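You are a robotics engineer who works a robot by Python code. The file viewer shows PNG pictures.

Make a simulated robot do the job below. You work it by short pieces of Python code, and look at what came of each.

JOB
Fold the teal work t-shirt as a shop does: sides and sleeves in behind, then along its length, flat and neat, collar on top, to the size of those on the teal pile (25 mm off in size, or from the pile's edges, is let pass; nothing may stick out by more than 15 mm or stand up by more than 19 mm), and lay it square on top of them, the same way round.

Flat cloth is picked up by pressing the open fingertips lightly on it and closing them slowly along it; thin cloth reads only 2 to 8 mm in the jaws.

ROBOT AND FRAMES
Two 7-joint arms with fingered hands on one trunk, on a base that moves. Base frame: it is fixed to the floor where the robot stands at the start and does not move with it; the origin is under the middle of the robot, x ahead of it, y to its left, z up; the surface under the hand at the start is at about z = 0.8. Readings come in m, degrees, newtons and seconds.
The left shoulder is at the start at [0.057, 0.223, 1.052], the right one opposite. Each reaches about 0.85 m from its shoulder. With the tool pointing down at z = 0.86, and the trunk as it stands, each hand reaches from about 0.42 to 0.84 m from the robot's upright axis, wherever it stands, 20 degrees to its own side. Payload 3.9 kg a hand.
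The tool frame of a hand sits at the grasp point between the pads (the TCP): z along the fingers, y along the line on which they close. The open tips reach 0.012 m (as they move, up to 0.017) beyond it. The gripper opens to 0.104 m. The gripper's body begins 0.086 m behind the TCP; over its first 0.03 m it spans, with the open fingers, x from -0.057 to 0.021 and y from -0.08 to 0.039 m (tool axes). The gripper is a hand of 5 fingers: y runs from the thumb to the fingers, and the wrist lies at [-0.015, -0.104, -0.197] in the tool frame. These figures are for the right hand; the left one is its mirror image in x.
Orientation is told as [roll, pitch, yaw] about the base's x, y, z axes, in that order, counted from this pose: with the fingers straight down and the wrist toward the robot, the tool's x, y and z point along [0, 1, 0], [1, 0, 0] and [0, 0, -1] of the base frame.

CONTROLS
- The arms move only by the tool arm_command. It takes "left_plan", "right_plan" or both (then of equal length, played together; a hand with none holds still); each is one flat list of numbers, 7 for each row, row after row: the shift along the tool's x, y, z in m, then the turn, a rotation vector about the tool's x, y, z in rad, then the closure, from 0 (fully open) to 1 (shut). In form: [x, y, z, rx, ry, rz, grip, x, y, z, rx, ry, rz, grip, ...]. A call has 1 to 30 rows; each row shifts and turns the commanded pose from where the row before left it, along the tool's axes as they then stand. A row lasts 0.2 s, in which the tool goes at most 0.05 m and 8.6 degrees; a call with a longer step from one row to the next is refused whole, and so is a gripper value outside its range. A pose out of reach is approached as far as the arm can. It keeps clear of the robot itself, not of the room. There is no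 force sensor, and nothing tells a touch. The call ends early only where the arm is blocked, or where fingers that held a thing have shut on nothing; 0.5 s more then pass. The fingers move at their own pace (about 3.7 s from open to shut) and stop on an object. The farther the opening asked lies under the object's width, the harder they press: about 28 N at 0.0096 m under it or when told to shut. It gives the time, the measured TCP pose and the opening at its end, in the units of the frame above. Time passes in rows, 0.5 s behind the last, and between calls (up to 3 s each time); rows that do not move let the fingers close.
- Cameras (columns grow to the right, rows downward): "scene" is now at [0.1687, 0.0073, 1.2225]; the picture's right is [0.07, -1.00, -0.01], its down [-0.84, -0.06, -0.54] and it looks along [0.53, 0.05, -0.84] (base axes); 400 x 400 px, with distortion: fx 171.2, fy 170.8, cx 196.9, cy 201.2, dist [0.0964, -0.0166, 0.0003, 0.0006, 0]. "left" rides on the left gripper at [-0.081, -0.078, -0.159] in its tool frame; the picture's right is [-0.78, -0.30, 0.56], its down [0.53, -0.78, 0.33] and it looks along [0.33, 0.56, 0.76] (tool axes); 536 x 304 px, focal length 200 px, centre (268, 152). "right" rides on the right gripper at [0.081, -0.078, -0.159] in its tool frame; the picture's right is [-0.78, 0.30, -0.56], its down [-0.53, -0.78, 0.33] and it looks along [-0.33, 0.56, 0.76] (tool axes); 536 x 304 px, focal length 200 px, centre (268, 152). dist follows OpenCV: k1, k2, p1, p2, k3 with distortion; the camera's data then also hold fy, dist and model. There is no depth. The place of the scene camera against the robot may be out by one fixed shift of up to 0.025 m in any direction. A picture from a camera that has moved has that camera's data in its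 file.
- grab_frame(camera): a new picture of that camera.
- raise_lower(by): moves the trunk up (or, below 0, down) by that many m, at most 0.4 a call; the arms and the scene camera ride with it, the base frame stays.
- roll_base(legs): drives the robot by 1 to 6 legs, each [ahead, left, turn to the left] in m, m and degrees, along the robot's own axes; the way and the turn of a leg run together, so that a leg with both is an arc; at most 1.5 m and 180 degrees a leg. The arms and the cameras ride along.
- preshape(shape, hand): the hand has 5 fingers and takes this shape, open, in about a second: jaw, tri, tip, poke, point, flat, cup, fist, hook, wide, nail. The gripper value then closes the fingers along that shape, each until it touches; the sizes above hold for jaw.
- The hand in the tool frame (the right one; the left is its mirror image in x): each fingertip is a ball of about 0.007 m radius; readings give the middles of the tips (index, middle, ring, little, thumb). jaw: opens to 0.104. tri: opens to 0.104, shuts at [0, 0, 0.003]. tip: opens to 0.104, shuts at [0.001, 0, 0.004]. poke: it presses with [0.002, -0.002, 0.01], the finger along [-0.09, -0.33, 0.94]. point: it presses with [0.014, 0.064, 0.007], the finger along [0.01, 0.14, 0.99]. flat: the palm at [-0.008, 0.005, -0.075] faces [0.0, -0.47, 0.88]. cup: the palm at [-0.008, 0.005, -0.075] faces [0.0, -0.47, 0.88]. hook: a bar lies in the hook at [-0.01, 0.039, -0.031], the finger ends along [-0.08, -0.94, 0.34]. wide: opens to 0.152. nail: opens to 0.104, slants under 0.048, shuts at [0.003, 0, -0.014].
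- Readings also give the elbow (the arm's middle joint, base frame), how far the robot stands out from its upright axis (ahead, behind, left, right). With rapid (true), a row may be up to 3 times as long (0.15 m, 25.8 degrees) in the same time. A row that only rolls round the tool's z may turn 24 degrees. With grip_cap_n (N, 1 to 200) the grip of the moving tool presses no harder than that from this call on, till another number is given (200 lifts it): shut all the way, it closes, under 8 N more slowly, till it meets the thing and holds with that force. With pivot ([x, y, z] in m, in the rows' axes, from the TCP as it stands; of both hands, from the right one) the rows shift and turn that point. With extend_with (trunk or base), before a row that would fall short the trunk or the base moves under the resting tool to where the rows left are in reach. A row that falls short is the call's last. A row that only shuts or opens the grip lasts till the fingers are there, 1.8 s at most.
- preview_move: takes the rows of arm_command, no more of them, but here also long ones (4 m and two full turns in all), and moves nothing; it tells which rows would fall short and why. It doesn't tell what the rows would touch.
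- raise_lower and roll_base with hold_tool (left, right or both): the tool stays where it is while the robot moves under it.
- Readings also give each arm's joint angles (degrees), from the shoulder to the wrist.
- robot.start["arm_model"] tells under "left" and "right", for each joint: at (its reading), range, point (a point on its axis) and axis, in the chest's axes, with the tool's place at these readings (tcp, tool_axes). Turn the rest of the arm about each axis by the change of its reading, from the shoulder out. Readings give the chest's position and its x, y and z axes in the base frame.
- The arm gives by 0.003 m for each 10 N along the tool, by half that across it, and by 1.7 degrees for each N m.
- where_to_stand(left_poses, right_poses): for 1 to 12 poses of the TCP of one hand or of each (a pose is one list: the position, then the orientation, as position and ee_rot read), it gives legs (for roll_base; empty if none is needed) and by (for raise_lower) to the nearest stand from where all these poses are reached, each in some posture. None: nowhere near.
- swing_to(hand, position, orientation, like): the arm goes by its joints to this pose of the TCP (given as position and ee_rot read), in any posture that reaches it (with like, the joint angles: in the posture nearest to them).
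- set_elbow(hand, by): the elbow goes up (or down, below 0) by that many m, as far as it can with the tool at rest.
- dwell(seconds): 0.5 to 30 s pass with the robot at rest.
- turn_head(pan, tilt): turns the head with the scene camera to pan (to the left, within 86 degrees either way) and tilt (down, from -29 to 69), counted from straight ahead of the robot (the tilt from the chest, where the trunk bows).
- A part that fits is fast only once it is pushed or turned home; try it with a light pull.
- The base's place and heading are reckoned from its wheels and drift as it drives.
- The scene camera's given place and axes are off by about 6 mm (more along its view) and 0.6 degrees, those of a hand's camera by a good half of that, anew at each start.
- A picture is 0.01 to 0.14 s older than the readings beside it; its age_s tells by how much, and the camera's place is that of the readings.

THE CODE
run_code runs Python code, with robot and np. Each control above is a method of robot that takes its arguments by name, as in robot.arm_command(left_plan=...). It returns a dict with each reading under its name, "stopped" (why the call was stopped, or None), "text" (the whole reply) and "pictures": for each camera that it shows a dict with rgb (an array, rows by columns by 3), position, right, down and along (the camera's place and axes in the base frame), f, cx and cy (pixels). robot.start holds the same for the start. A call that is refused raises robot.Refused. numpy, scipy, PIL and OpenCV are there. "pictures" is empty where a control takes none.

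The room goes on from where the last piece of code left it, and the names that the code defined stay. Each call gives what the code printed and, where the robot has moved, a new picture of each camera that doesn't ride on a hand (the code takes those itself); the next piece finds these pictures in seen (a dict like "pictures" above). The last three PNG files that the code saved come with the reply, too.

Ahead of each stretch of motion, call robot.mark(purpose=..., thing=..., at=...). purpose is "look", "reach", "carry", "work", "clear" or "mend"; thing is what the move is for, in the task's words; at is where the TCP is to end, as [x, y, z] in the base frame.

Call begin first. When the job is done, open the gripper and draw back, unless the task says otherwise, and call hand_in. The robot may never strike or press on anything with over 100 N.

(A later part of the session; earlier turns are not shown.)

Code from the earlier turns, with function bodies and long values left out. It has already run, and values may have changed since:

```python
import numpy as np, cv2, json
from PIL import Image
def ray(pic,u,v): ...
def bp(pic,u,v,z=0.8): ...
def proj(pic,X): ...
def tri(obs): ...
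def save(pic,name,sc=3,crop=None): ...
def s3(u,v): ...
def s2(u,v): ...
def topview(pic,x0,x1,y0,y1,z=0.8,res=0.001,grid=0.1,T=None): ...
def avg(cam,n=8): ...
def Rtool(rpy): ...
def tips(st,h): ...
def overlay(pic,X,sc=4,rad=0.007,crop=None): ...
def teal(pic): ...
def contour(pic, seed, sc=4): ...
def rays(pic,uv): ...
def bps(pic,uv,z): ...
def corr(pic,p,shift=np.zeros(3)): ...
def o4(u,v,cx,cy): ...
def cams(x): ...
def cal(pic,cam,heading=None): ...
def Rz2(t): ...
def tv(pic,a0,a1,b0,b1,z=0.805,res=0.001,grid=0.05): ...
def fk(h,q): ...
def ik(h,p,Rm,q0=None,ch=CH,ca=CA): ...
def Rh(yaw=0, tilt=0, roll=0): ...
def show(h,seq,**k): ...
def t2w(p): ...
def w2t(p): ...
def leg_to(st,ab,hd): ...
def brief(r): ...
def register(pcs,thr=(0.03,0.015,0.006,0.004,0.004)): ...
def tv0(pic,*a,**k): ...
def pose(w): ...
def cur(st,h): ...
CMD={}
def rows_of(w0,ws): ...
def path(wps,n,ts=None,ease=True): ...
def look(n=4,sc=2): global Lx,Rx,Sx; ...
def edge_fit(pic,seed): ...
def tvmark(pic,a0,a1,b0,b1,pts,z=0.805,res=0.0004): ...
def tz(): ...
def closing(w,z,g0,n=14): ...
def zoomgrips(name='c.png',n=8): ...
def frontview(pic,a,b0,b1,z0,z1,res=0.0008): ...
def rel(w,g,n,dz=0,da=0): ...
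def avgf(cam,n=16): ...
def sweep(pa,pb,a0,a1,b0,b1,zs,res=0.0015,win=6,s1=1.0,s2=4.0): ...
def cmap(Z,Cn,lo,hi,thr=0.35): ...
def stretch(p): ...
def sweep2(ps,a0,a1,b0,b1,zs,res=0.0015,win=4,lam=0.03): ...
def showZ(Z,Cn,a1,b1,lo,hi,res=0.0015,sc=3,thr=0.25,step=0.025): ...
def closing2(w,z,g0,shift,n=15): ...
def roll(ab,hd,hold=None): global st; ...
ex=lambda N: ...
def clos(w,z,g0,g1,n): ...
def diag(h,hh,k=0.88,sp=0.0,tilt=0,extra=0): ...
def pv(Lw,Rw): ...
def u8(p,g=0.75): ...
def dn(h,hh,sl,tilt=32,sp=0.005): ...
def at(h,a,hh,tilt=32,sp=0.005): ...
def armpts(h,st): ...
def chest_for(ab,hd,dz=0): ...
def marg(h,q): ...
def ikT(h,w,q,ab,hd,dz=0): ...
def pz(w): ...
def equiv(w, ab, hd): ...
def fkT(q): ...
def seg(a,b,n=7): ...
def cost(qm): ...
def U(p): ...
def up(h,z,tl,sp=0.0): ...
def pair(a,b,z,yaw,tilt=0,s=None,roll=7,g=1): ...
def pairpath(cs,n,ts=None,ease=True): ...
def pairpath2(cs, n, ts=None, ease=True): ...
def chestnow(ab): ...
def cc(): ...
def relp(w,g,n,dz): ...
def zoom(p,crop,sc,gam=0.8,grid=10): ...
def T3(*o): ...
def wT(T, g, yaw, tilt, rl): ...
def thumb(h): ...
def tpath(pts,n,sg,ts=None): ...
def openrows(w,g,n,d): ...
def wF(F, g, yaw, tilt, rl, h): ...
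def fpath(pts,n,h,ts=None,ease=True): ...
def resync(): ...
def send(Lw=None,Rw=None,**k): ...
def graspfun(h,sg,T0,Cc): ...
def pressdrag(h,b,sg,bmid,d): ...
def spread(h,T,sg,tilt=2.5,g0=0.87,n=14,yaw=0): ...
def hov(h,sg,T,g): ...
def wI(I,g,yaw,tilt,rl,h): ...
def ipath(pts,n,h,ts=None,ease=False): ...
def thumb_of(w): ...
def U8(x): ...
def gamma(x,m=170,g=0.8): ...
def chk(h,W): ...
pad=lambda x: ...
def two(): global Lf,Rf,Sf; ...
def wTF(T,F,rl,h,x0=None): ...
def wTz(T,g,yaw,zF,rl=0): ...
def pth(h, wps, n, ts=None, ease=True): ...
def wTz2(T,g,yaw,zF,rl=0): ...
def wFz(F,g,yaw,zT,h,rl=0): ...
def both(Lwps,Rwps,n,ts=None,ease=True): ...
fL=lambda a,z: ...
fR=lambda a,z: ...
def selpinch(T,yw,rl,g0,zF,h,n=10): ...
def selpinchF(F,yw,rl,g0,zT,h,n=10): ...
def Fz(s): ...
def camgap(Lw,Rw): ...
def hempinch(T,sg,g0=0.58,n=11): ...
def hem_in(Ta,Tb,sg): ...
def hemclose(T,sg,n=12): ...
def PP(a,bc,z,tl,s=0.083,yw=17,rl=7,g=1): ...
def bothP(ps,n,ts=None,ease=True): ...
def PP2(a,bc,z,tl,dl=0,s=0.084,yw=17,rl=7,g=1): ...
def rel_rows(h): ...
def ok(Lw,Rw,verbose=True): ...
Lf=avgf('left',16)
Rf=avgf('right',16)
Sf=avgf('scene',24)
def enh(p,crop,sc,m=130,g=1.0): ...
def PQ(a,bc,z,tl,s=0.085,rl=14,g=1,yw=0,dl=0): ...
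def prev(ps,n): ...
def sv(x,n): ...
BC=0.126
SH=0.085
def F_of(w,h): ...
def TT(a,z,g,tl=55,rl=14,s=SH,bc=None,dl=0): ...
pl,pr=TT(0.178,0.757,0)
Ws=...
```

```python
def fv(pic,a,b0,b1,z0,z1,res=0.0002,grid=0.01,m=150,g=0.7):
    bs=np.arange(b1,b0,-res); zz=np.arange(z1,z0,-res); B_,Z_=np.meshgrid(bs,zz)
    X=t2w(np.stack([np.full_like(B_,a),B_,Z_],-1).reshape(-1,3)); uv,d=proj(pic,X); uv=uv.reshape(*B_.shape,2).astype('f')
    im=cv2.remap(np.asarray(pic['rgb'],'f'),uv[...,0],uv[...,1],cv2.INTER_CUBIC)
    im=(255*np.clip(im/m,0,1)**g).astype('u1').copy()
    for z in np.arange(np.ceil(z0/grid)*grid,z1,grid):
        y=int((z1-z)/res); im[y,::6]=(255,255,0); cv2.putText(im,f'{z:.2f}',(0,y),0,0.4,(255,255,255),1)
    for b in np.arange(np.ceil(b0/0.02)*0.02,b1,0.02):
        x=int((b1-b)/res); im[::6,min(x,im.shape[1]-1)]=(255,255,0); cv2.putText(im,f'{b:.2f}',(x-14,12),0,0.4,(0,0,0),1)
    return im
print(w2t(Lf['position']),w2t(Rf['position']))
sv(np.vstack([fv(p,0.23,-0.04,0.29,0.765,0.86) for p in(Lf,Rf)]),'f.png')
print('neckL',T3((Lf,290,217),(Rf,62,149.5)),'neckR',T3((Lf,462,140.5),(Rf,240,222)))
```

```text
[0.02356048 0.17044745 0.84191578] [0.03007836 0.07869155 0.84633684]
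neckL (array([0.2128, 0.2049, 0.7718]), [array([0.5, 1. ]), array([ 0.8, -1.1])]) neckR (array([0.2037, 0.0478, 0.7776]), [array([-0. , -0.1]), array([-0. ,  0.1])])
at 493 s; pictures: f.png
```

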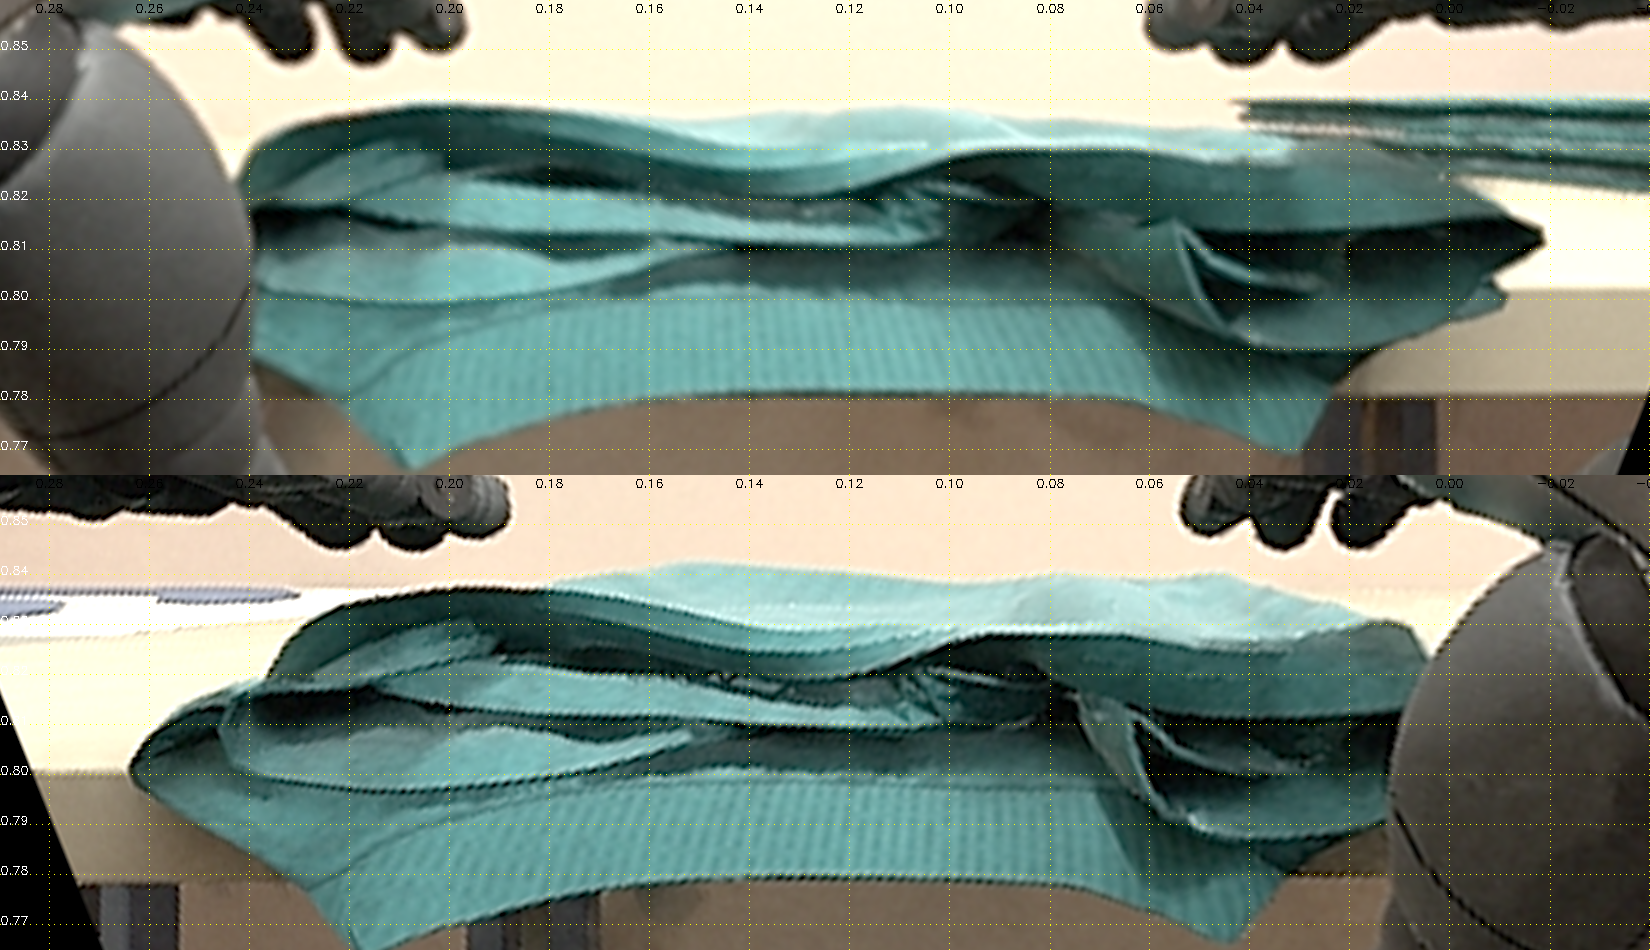

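```python
K=path([[0.178,0.757,0],[0.214,0.758,0],[0.223,0.775,0.02],[0.225,0.805,0.12],[0.236,0.8165,0.25],[0.262,0.8185,0.5]],22,[0,0.2,0.33,0.52,0.66,1],ease=True)
WL=np.array([TT(*k)[0] for k in K]); WR=np.array([TT(*k)[1] for k in K])
print(np.round([F_of(w,'right')[[0,2]] for w in WR[1::2]],3).tolist())
if ok(WL,WR): send(WL,WR)
two()
sv(enh(Sf,(120,90,280,230),9),'s.png'); sv(np.vstack([np.array(enh(Lf,(150,0,536,260),3.5)),np.array(enh(Rf,(0,0,386,260),3.5))]),'l.png')
```

```text
[[0.259, 0.853], [0.273, 0.854], [0.285, 0.855], [0.292, 0.869], [0.29, 0.884], [0.288, 0.893], [0.292, 0.89], [0.295, 0.884], [0.298, 0.879], [0.3, 0.875], [0.302, 0.872]]
22 [(np.float64(0.0091), np.float64(0.0)), (np.float64(0.0091), np.float64(0.0))] 0.091 every row is in reach
t 497.9 stopped None base [-0.2179, 0.1924, -16.9] chest [-0.2038, 0.186, 1.0608]
  left [0.2788 0.2112 0.8472] [-14.0, -54.9, np.float64(-0.0)] gap 0.0525 q [26.2, 31.0, -42.5, 122.1, -37.2, -45.2, 72.8]
  right [0.2789 0.0401 0.8473] [14.2, -55.0, np.float64(-0.1)] gap 0.0523 q [61.9, 43.8, -85.7, 121.8, -39.2, -67.6, 103.9]
at 498 s; pictures: scene, s.png, l.png
```

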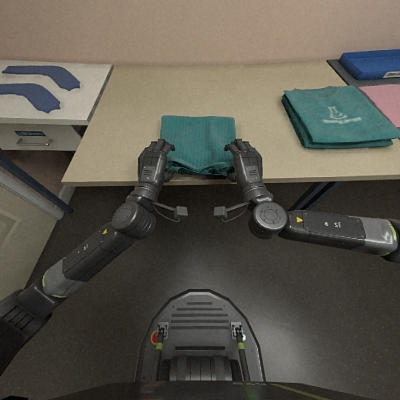

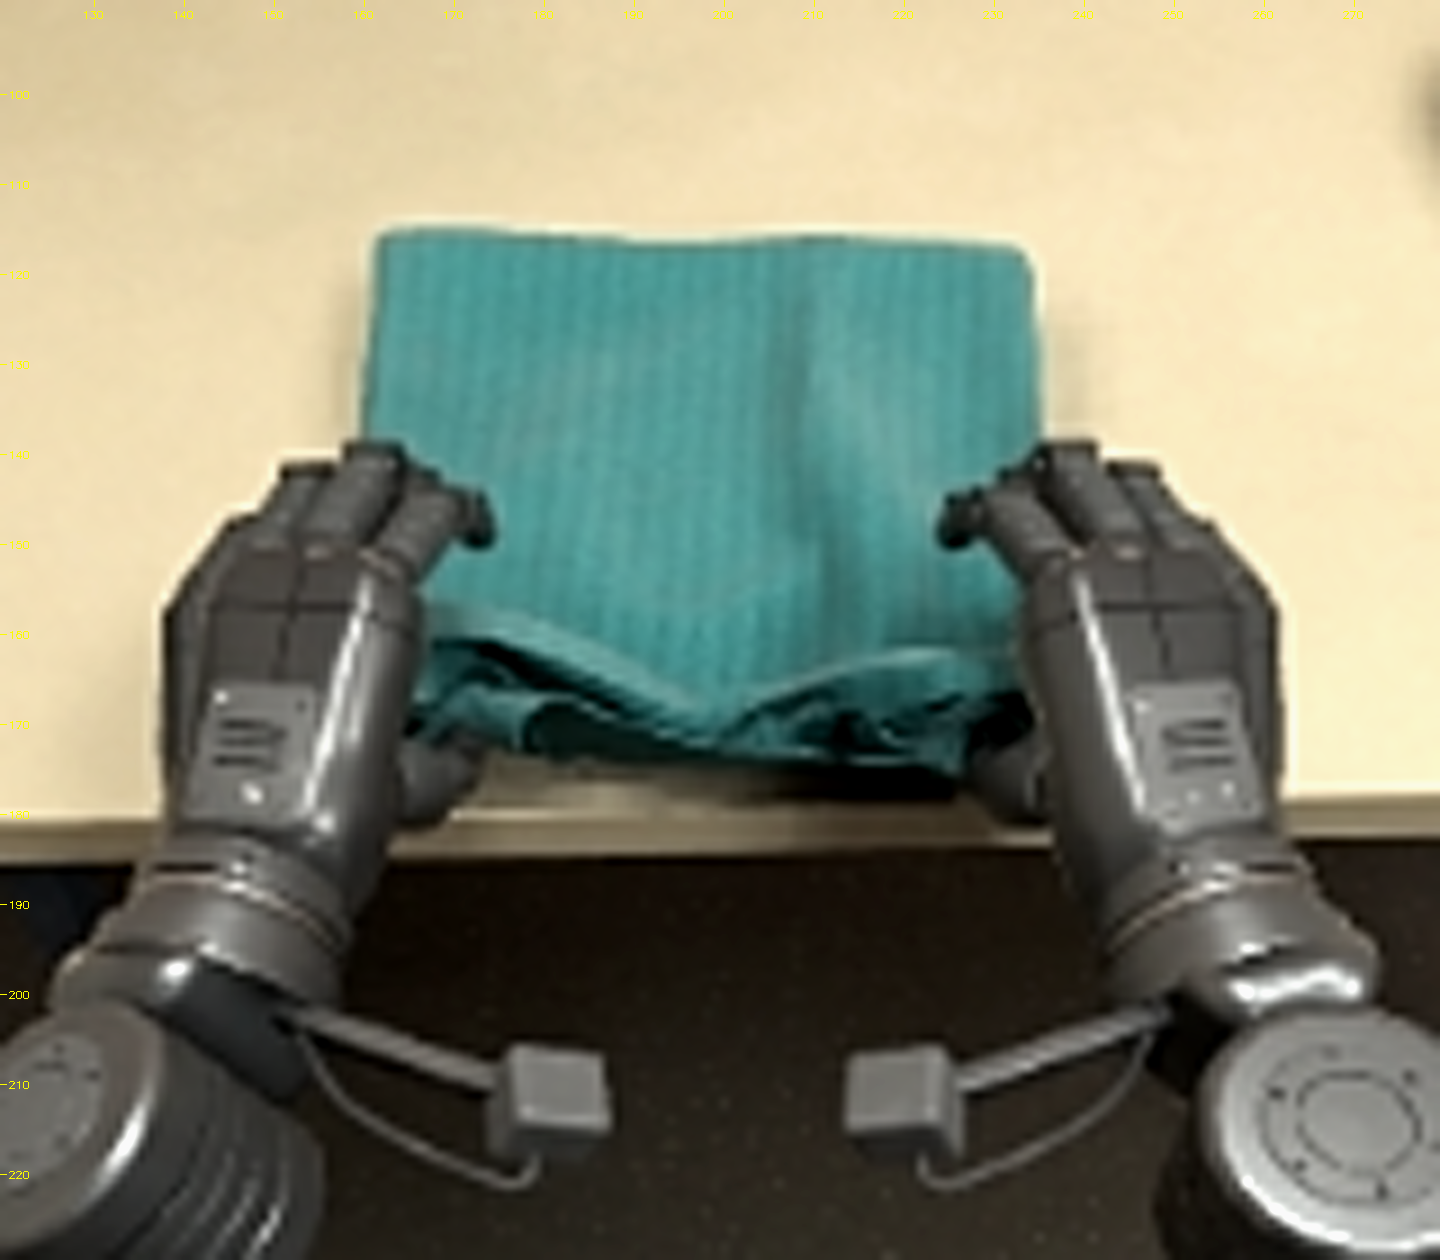

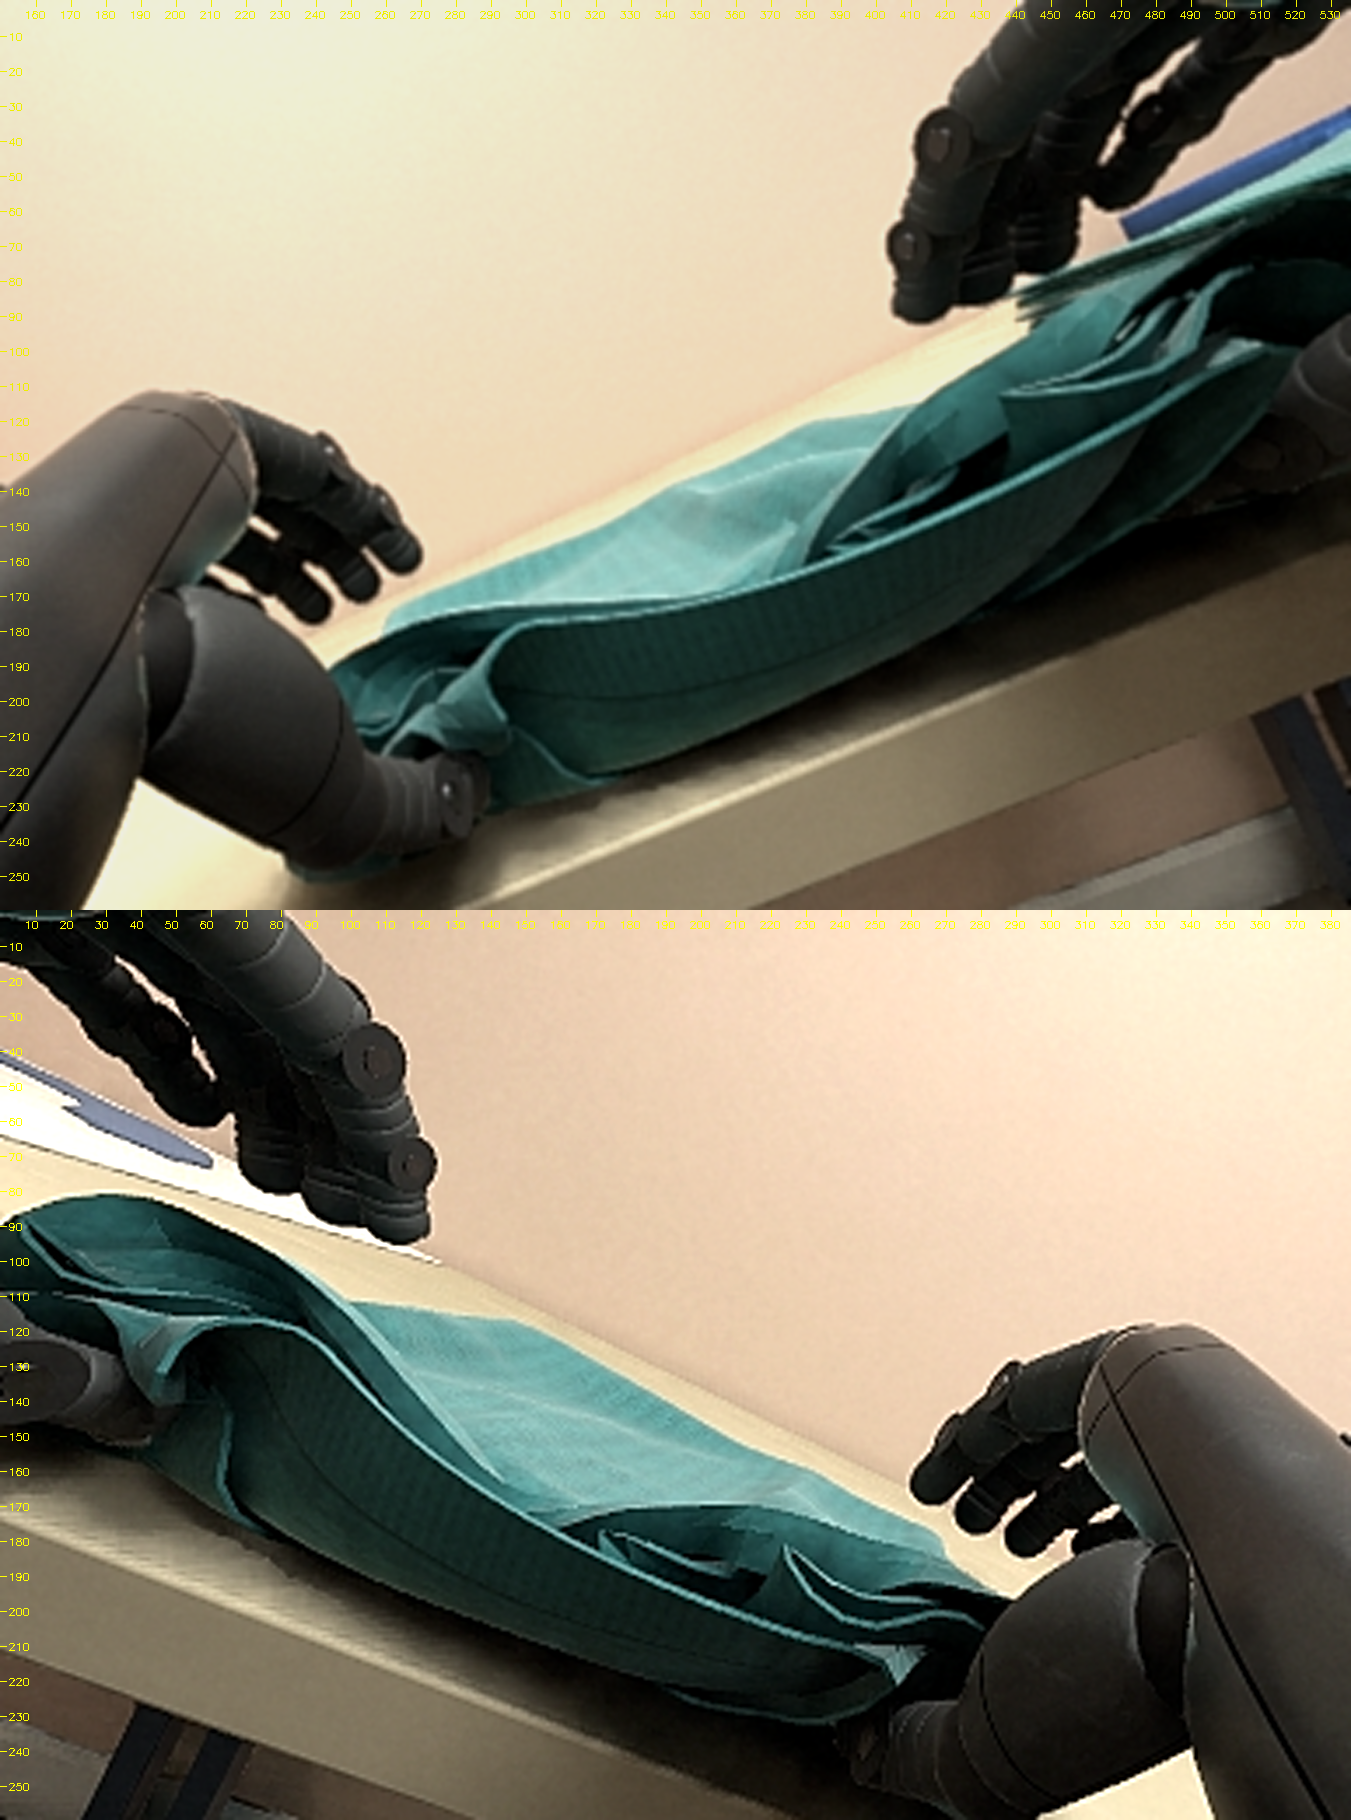

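```python
Lf=avgf('left',16); Rf=avgf('right',16)
sv(enh(Lf,(215,160,345,270),11,m=90,g=0.7),'l.png'); sv(enh(Rf,(0,70,130,190),11,m=90,g=0.7),'r.png')
sv(np.vstack([fv(p,0.25,-0.04,0.29,0.785,0.88,m=110,g=0.6) for p in(Lf,Rf)]),'f.png'); tz()
```

```text
left [[0.3002, 0.2045, 0.8737], [0.3026, 0.2213, 0.8707], [0.3028, 0.2375, 0.8713], [0.2983, 0.255, 0.8773], [0.2624, 0.211, 0.8179]]
right [[0.2994, 0.0473, 0.8727], [0.3034, 0.0306, 0.8708], [0.3042, 0.0132, 0.87], [0.2974, -0.0036, 0.8776], [0.2611, 0.0406, 0.8173]]
at 498 s; pictures: l.png, r.png, f.png
```

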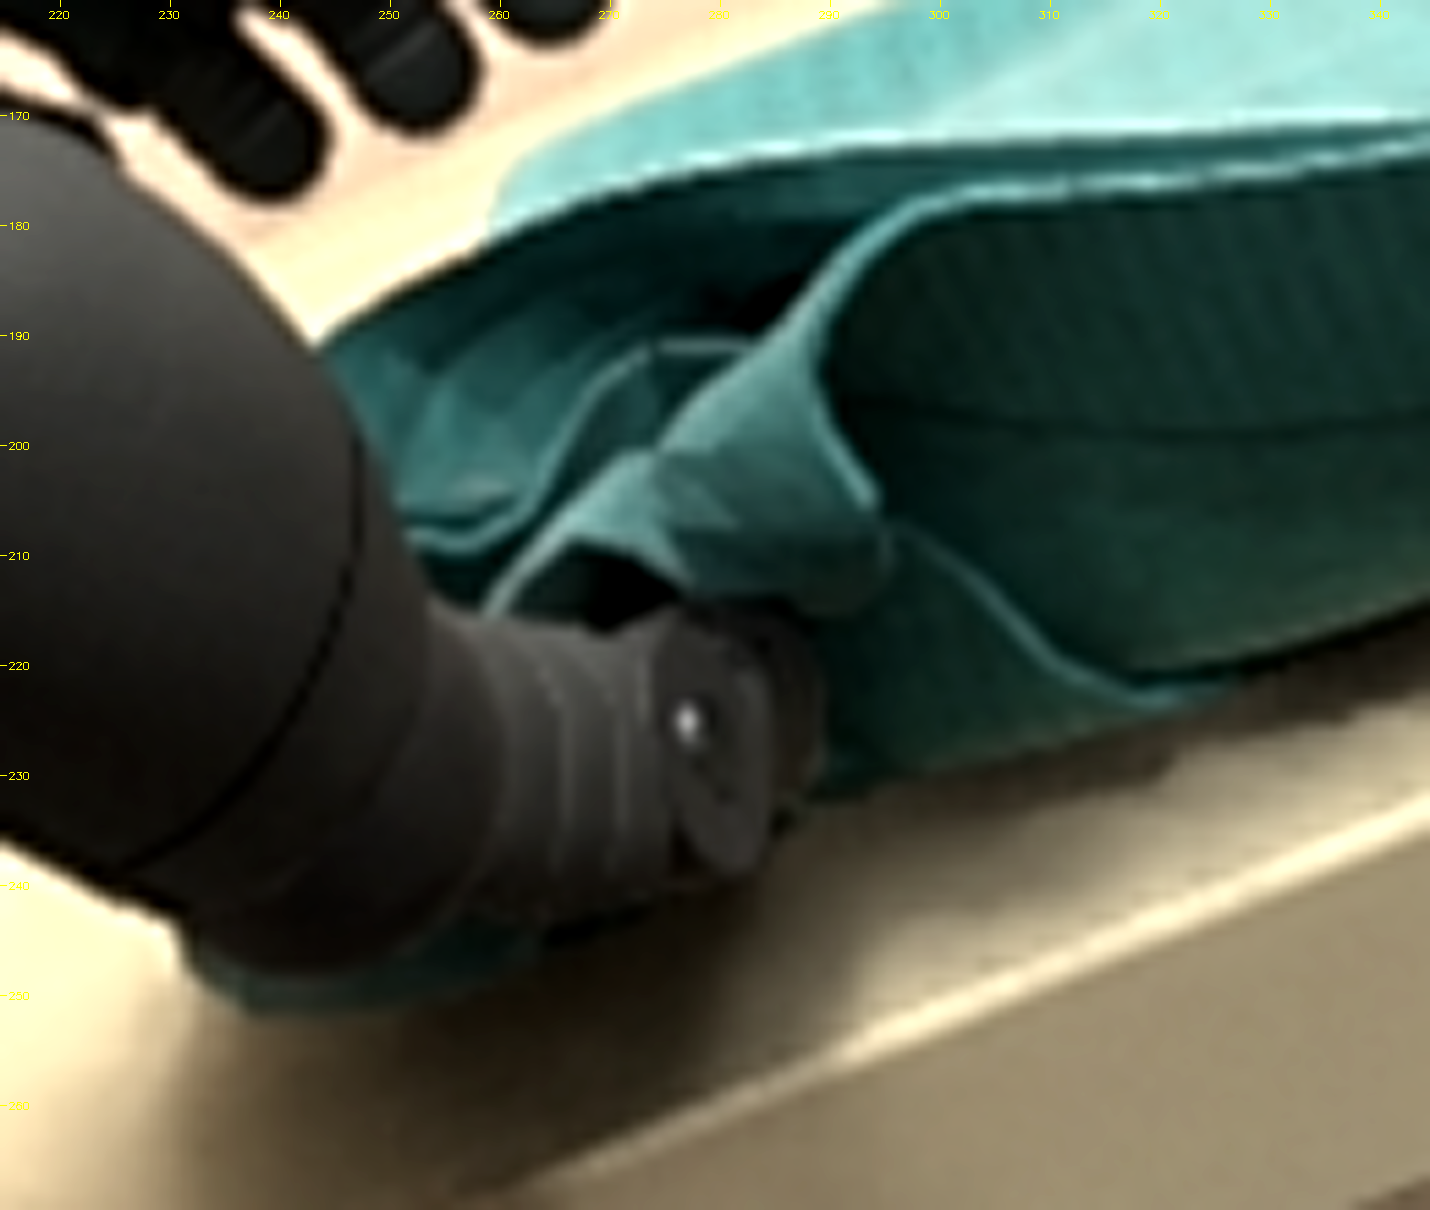

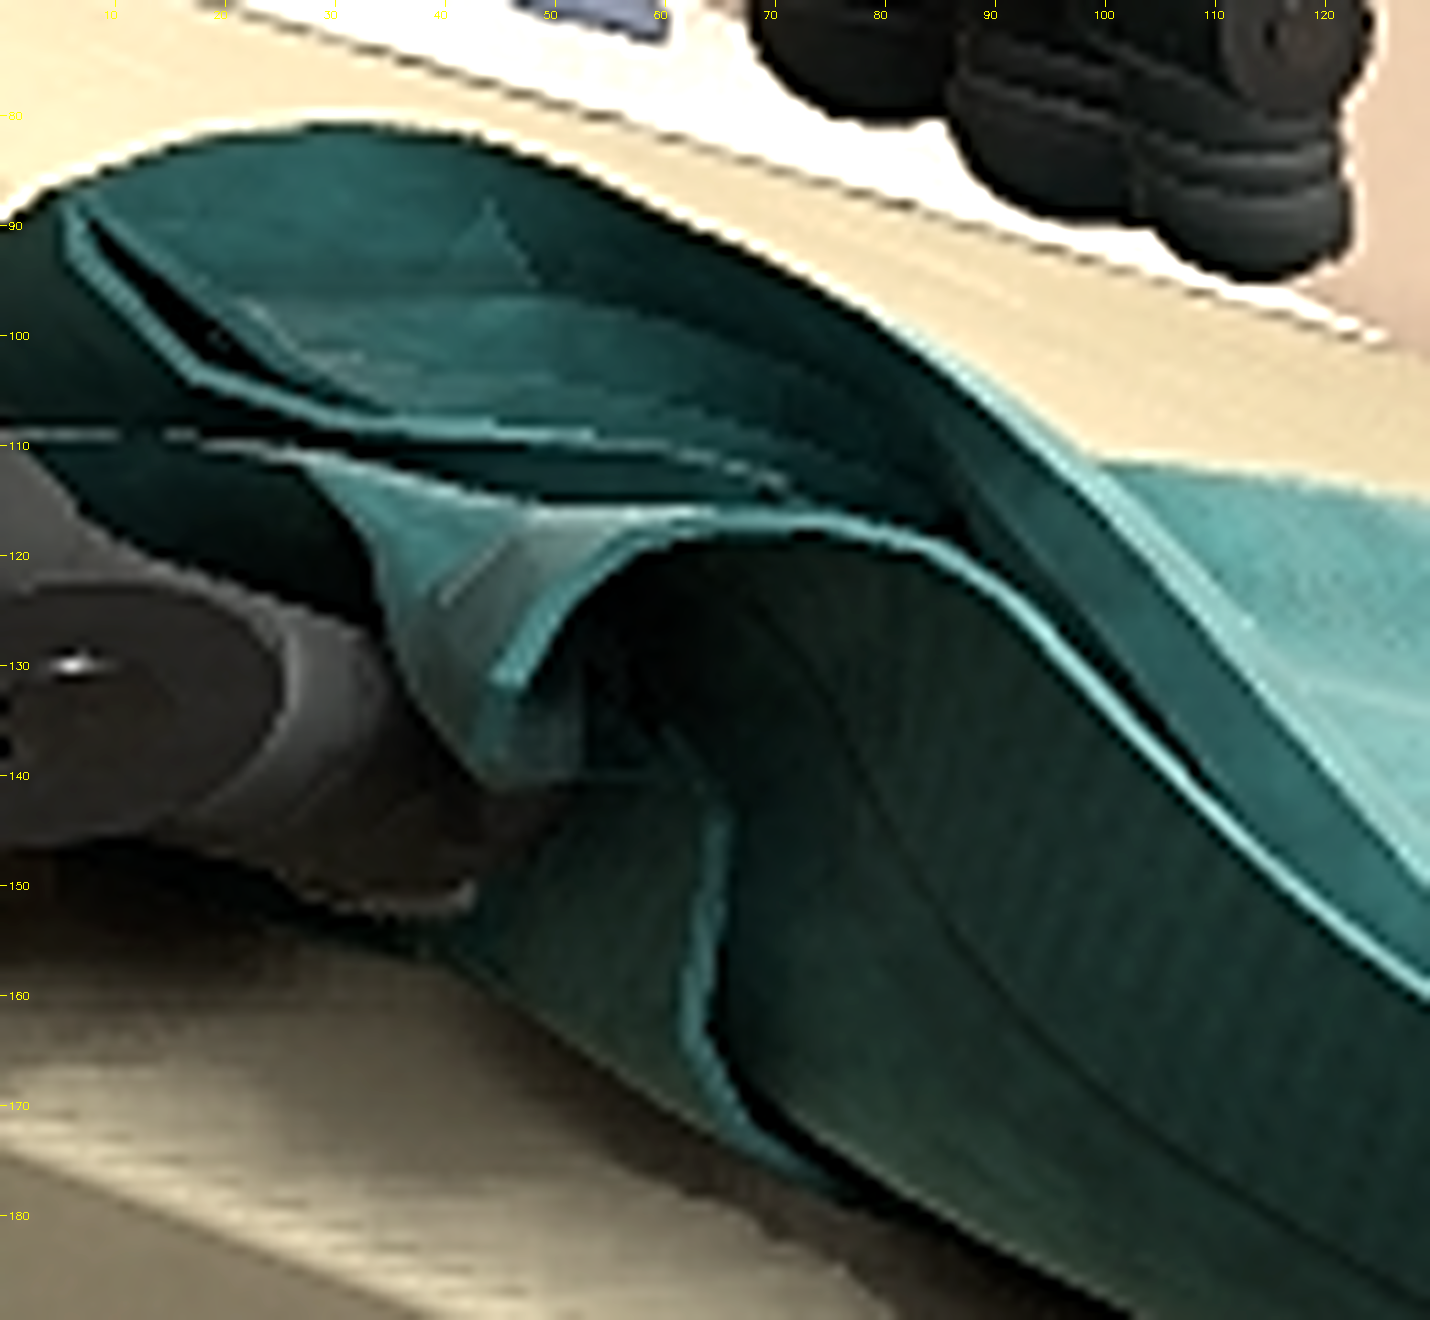

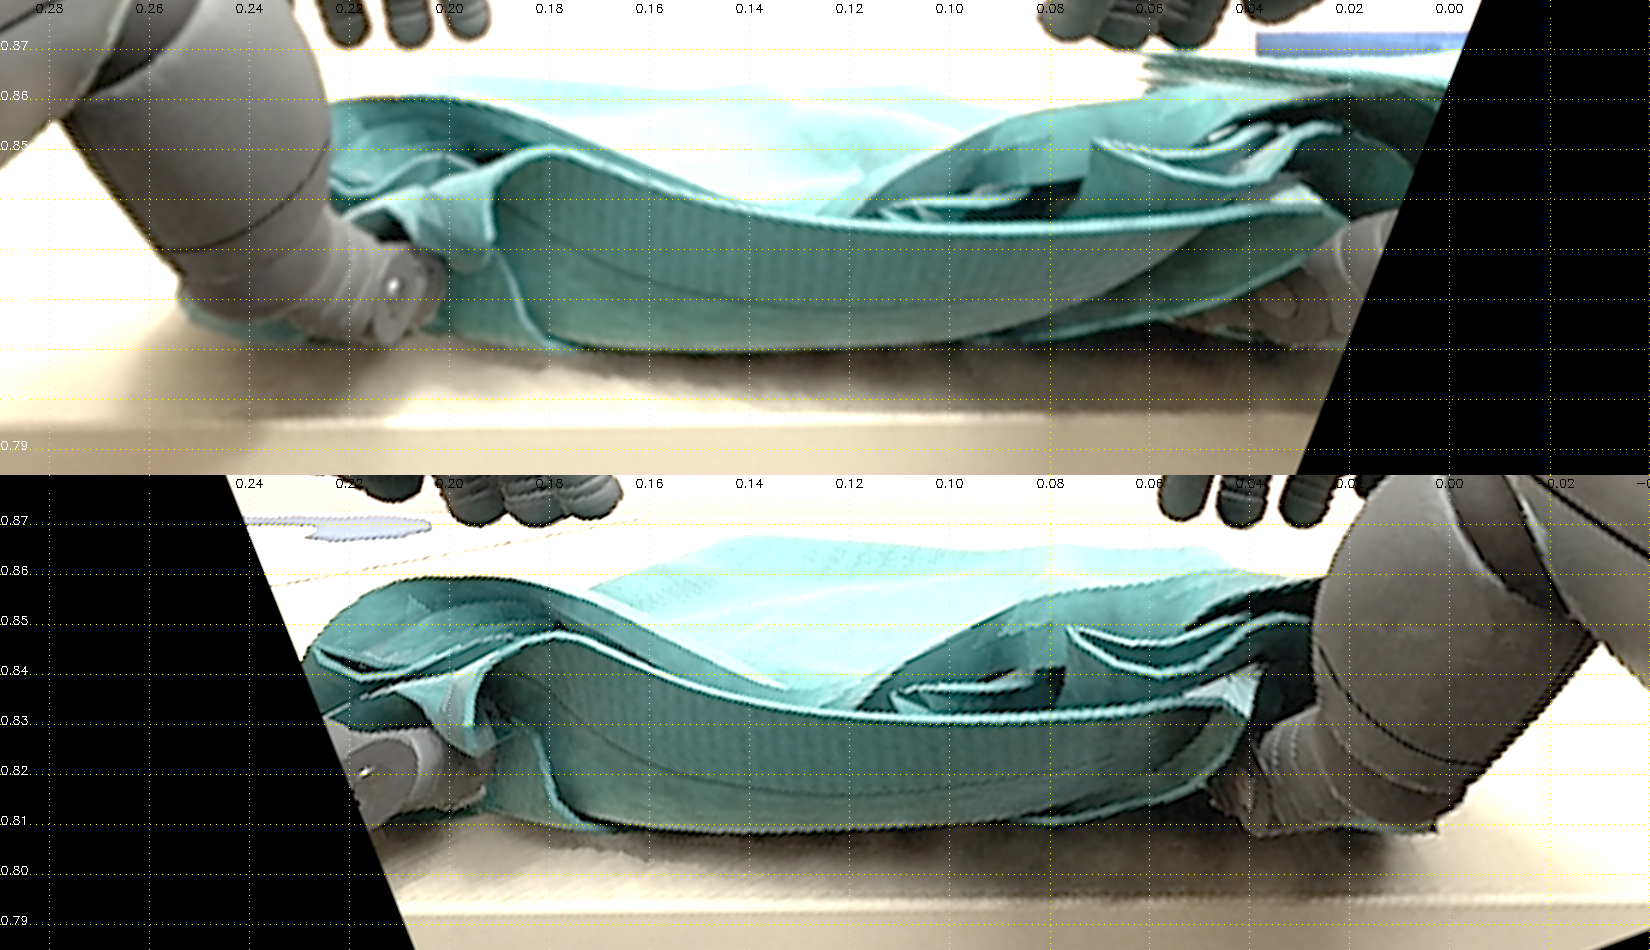

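```python
K=path([[0.262,0.8185,0.5,55],[0.238,0.816,0.5,60],[0.215,0.803,0.5,68]],9,[0,0.5,1],ease=True)
WL=np.array([TT(*k)[0] for k in K]); WR=np.array([TT(*k)[1] for k in K])
if ok(WL,WR):
    robot.mark(purpose='mend',thing='teal work t-shirt (shoulder end bent up by the thumbs)',at=t2w(WR[-1][:3]).tolist())
    send(WL,WR)
two()
sv(enh(Sf,(120,90,280,230),9),'s.png'); sv(np.vstack([np.array(enh(Lf,(150,0,536,260),3.5,m=110,g=0.7)),np.array(enh(Rf,(0,0,386,260),3.5,m=110,g=0.7))]),'l.png')
sv(np.vstack([fv(p,0.215,-0.04,0.29,0.77,0.865,m=110,g=0.6) for p in(Lf,Rf)]),'f.png'); tz(); print(w2t(Lf['position']),w2t(Rf['position']))
```

```text
9 [(np.float64(0.0081), np.float64(2.07)), (np.float64(0.0081), np.float64(2.07))] 0.091 every row is in reach
t 501.1 stopped None base [-0.2179, 0.1924, -16.9] chest [-0.2042, 0.186, 1.0604]
  left [0.2249 0.2117 0.8352] [-14.3, -68.1, np.float64(0.3)] gap 0.0525 q [9.5, 28.3, -38.8, 122.2, -76.9, -34.9, 95.7]
  right [0.2243 0.0409 0.835 ] [14.4, -68.0, np.float64(-0.4)] gap 0.0521 q [52.8, 43.7, -91.5, 122.0, -65.9, -75.0, 110.0]
left [[0.2396, 0.205, 0.8659], [0.2426, 0.2218, 0.8635], [0.2431, 0.2378, 0.863], [0.237, 0.2555, 0.8688], [0.2156, 0.2114, 0.8029]]
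right [[0.2385, 0.0479, 0.8643], [0.2428, 0.0313, 0.8634], [0.2437, 0.0138, 0.8628], [0.2354, -0.0029, 0.8687], [0.2136, 0.0414, 0.8018]]
[0.03655135 0.17069991 0.82680721] [0.03982772 0.07944808 0.83202871]
at 501 s; pictures: scene, s.png, l.png, f.png
```

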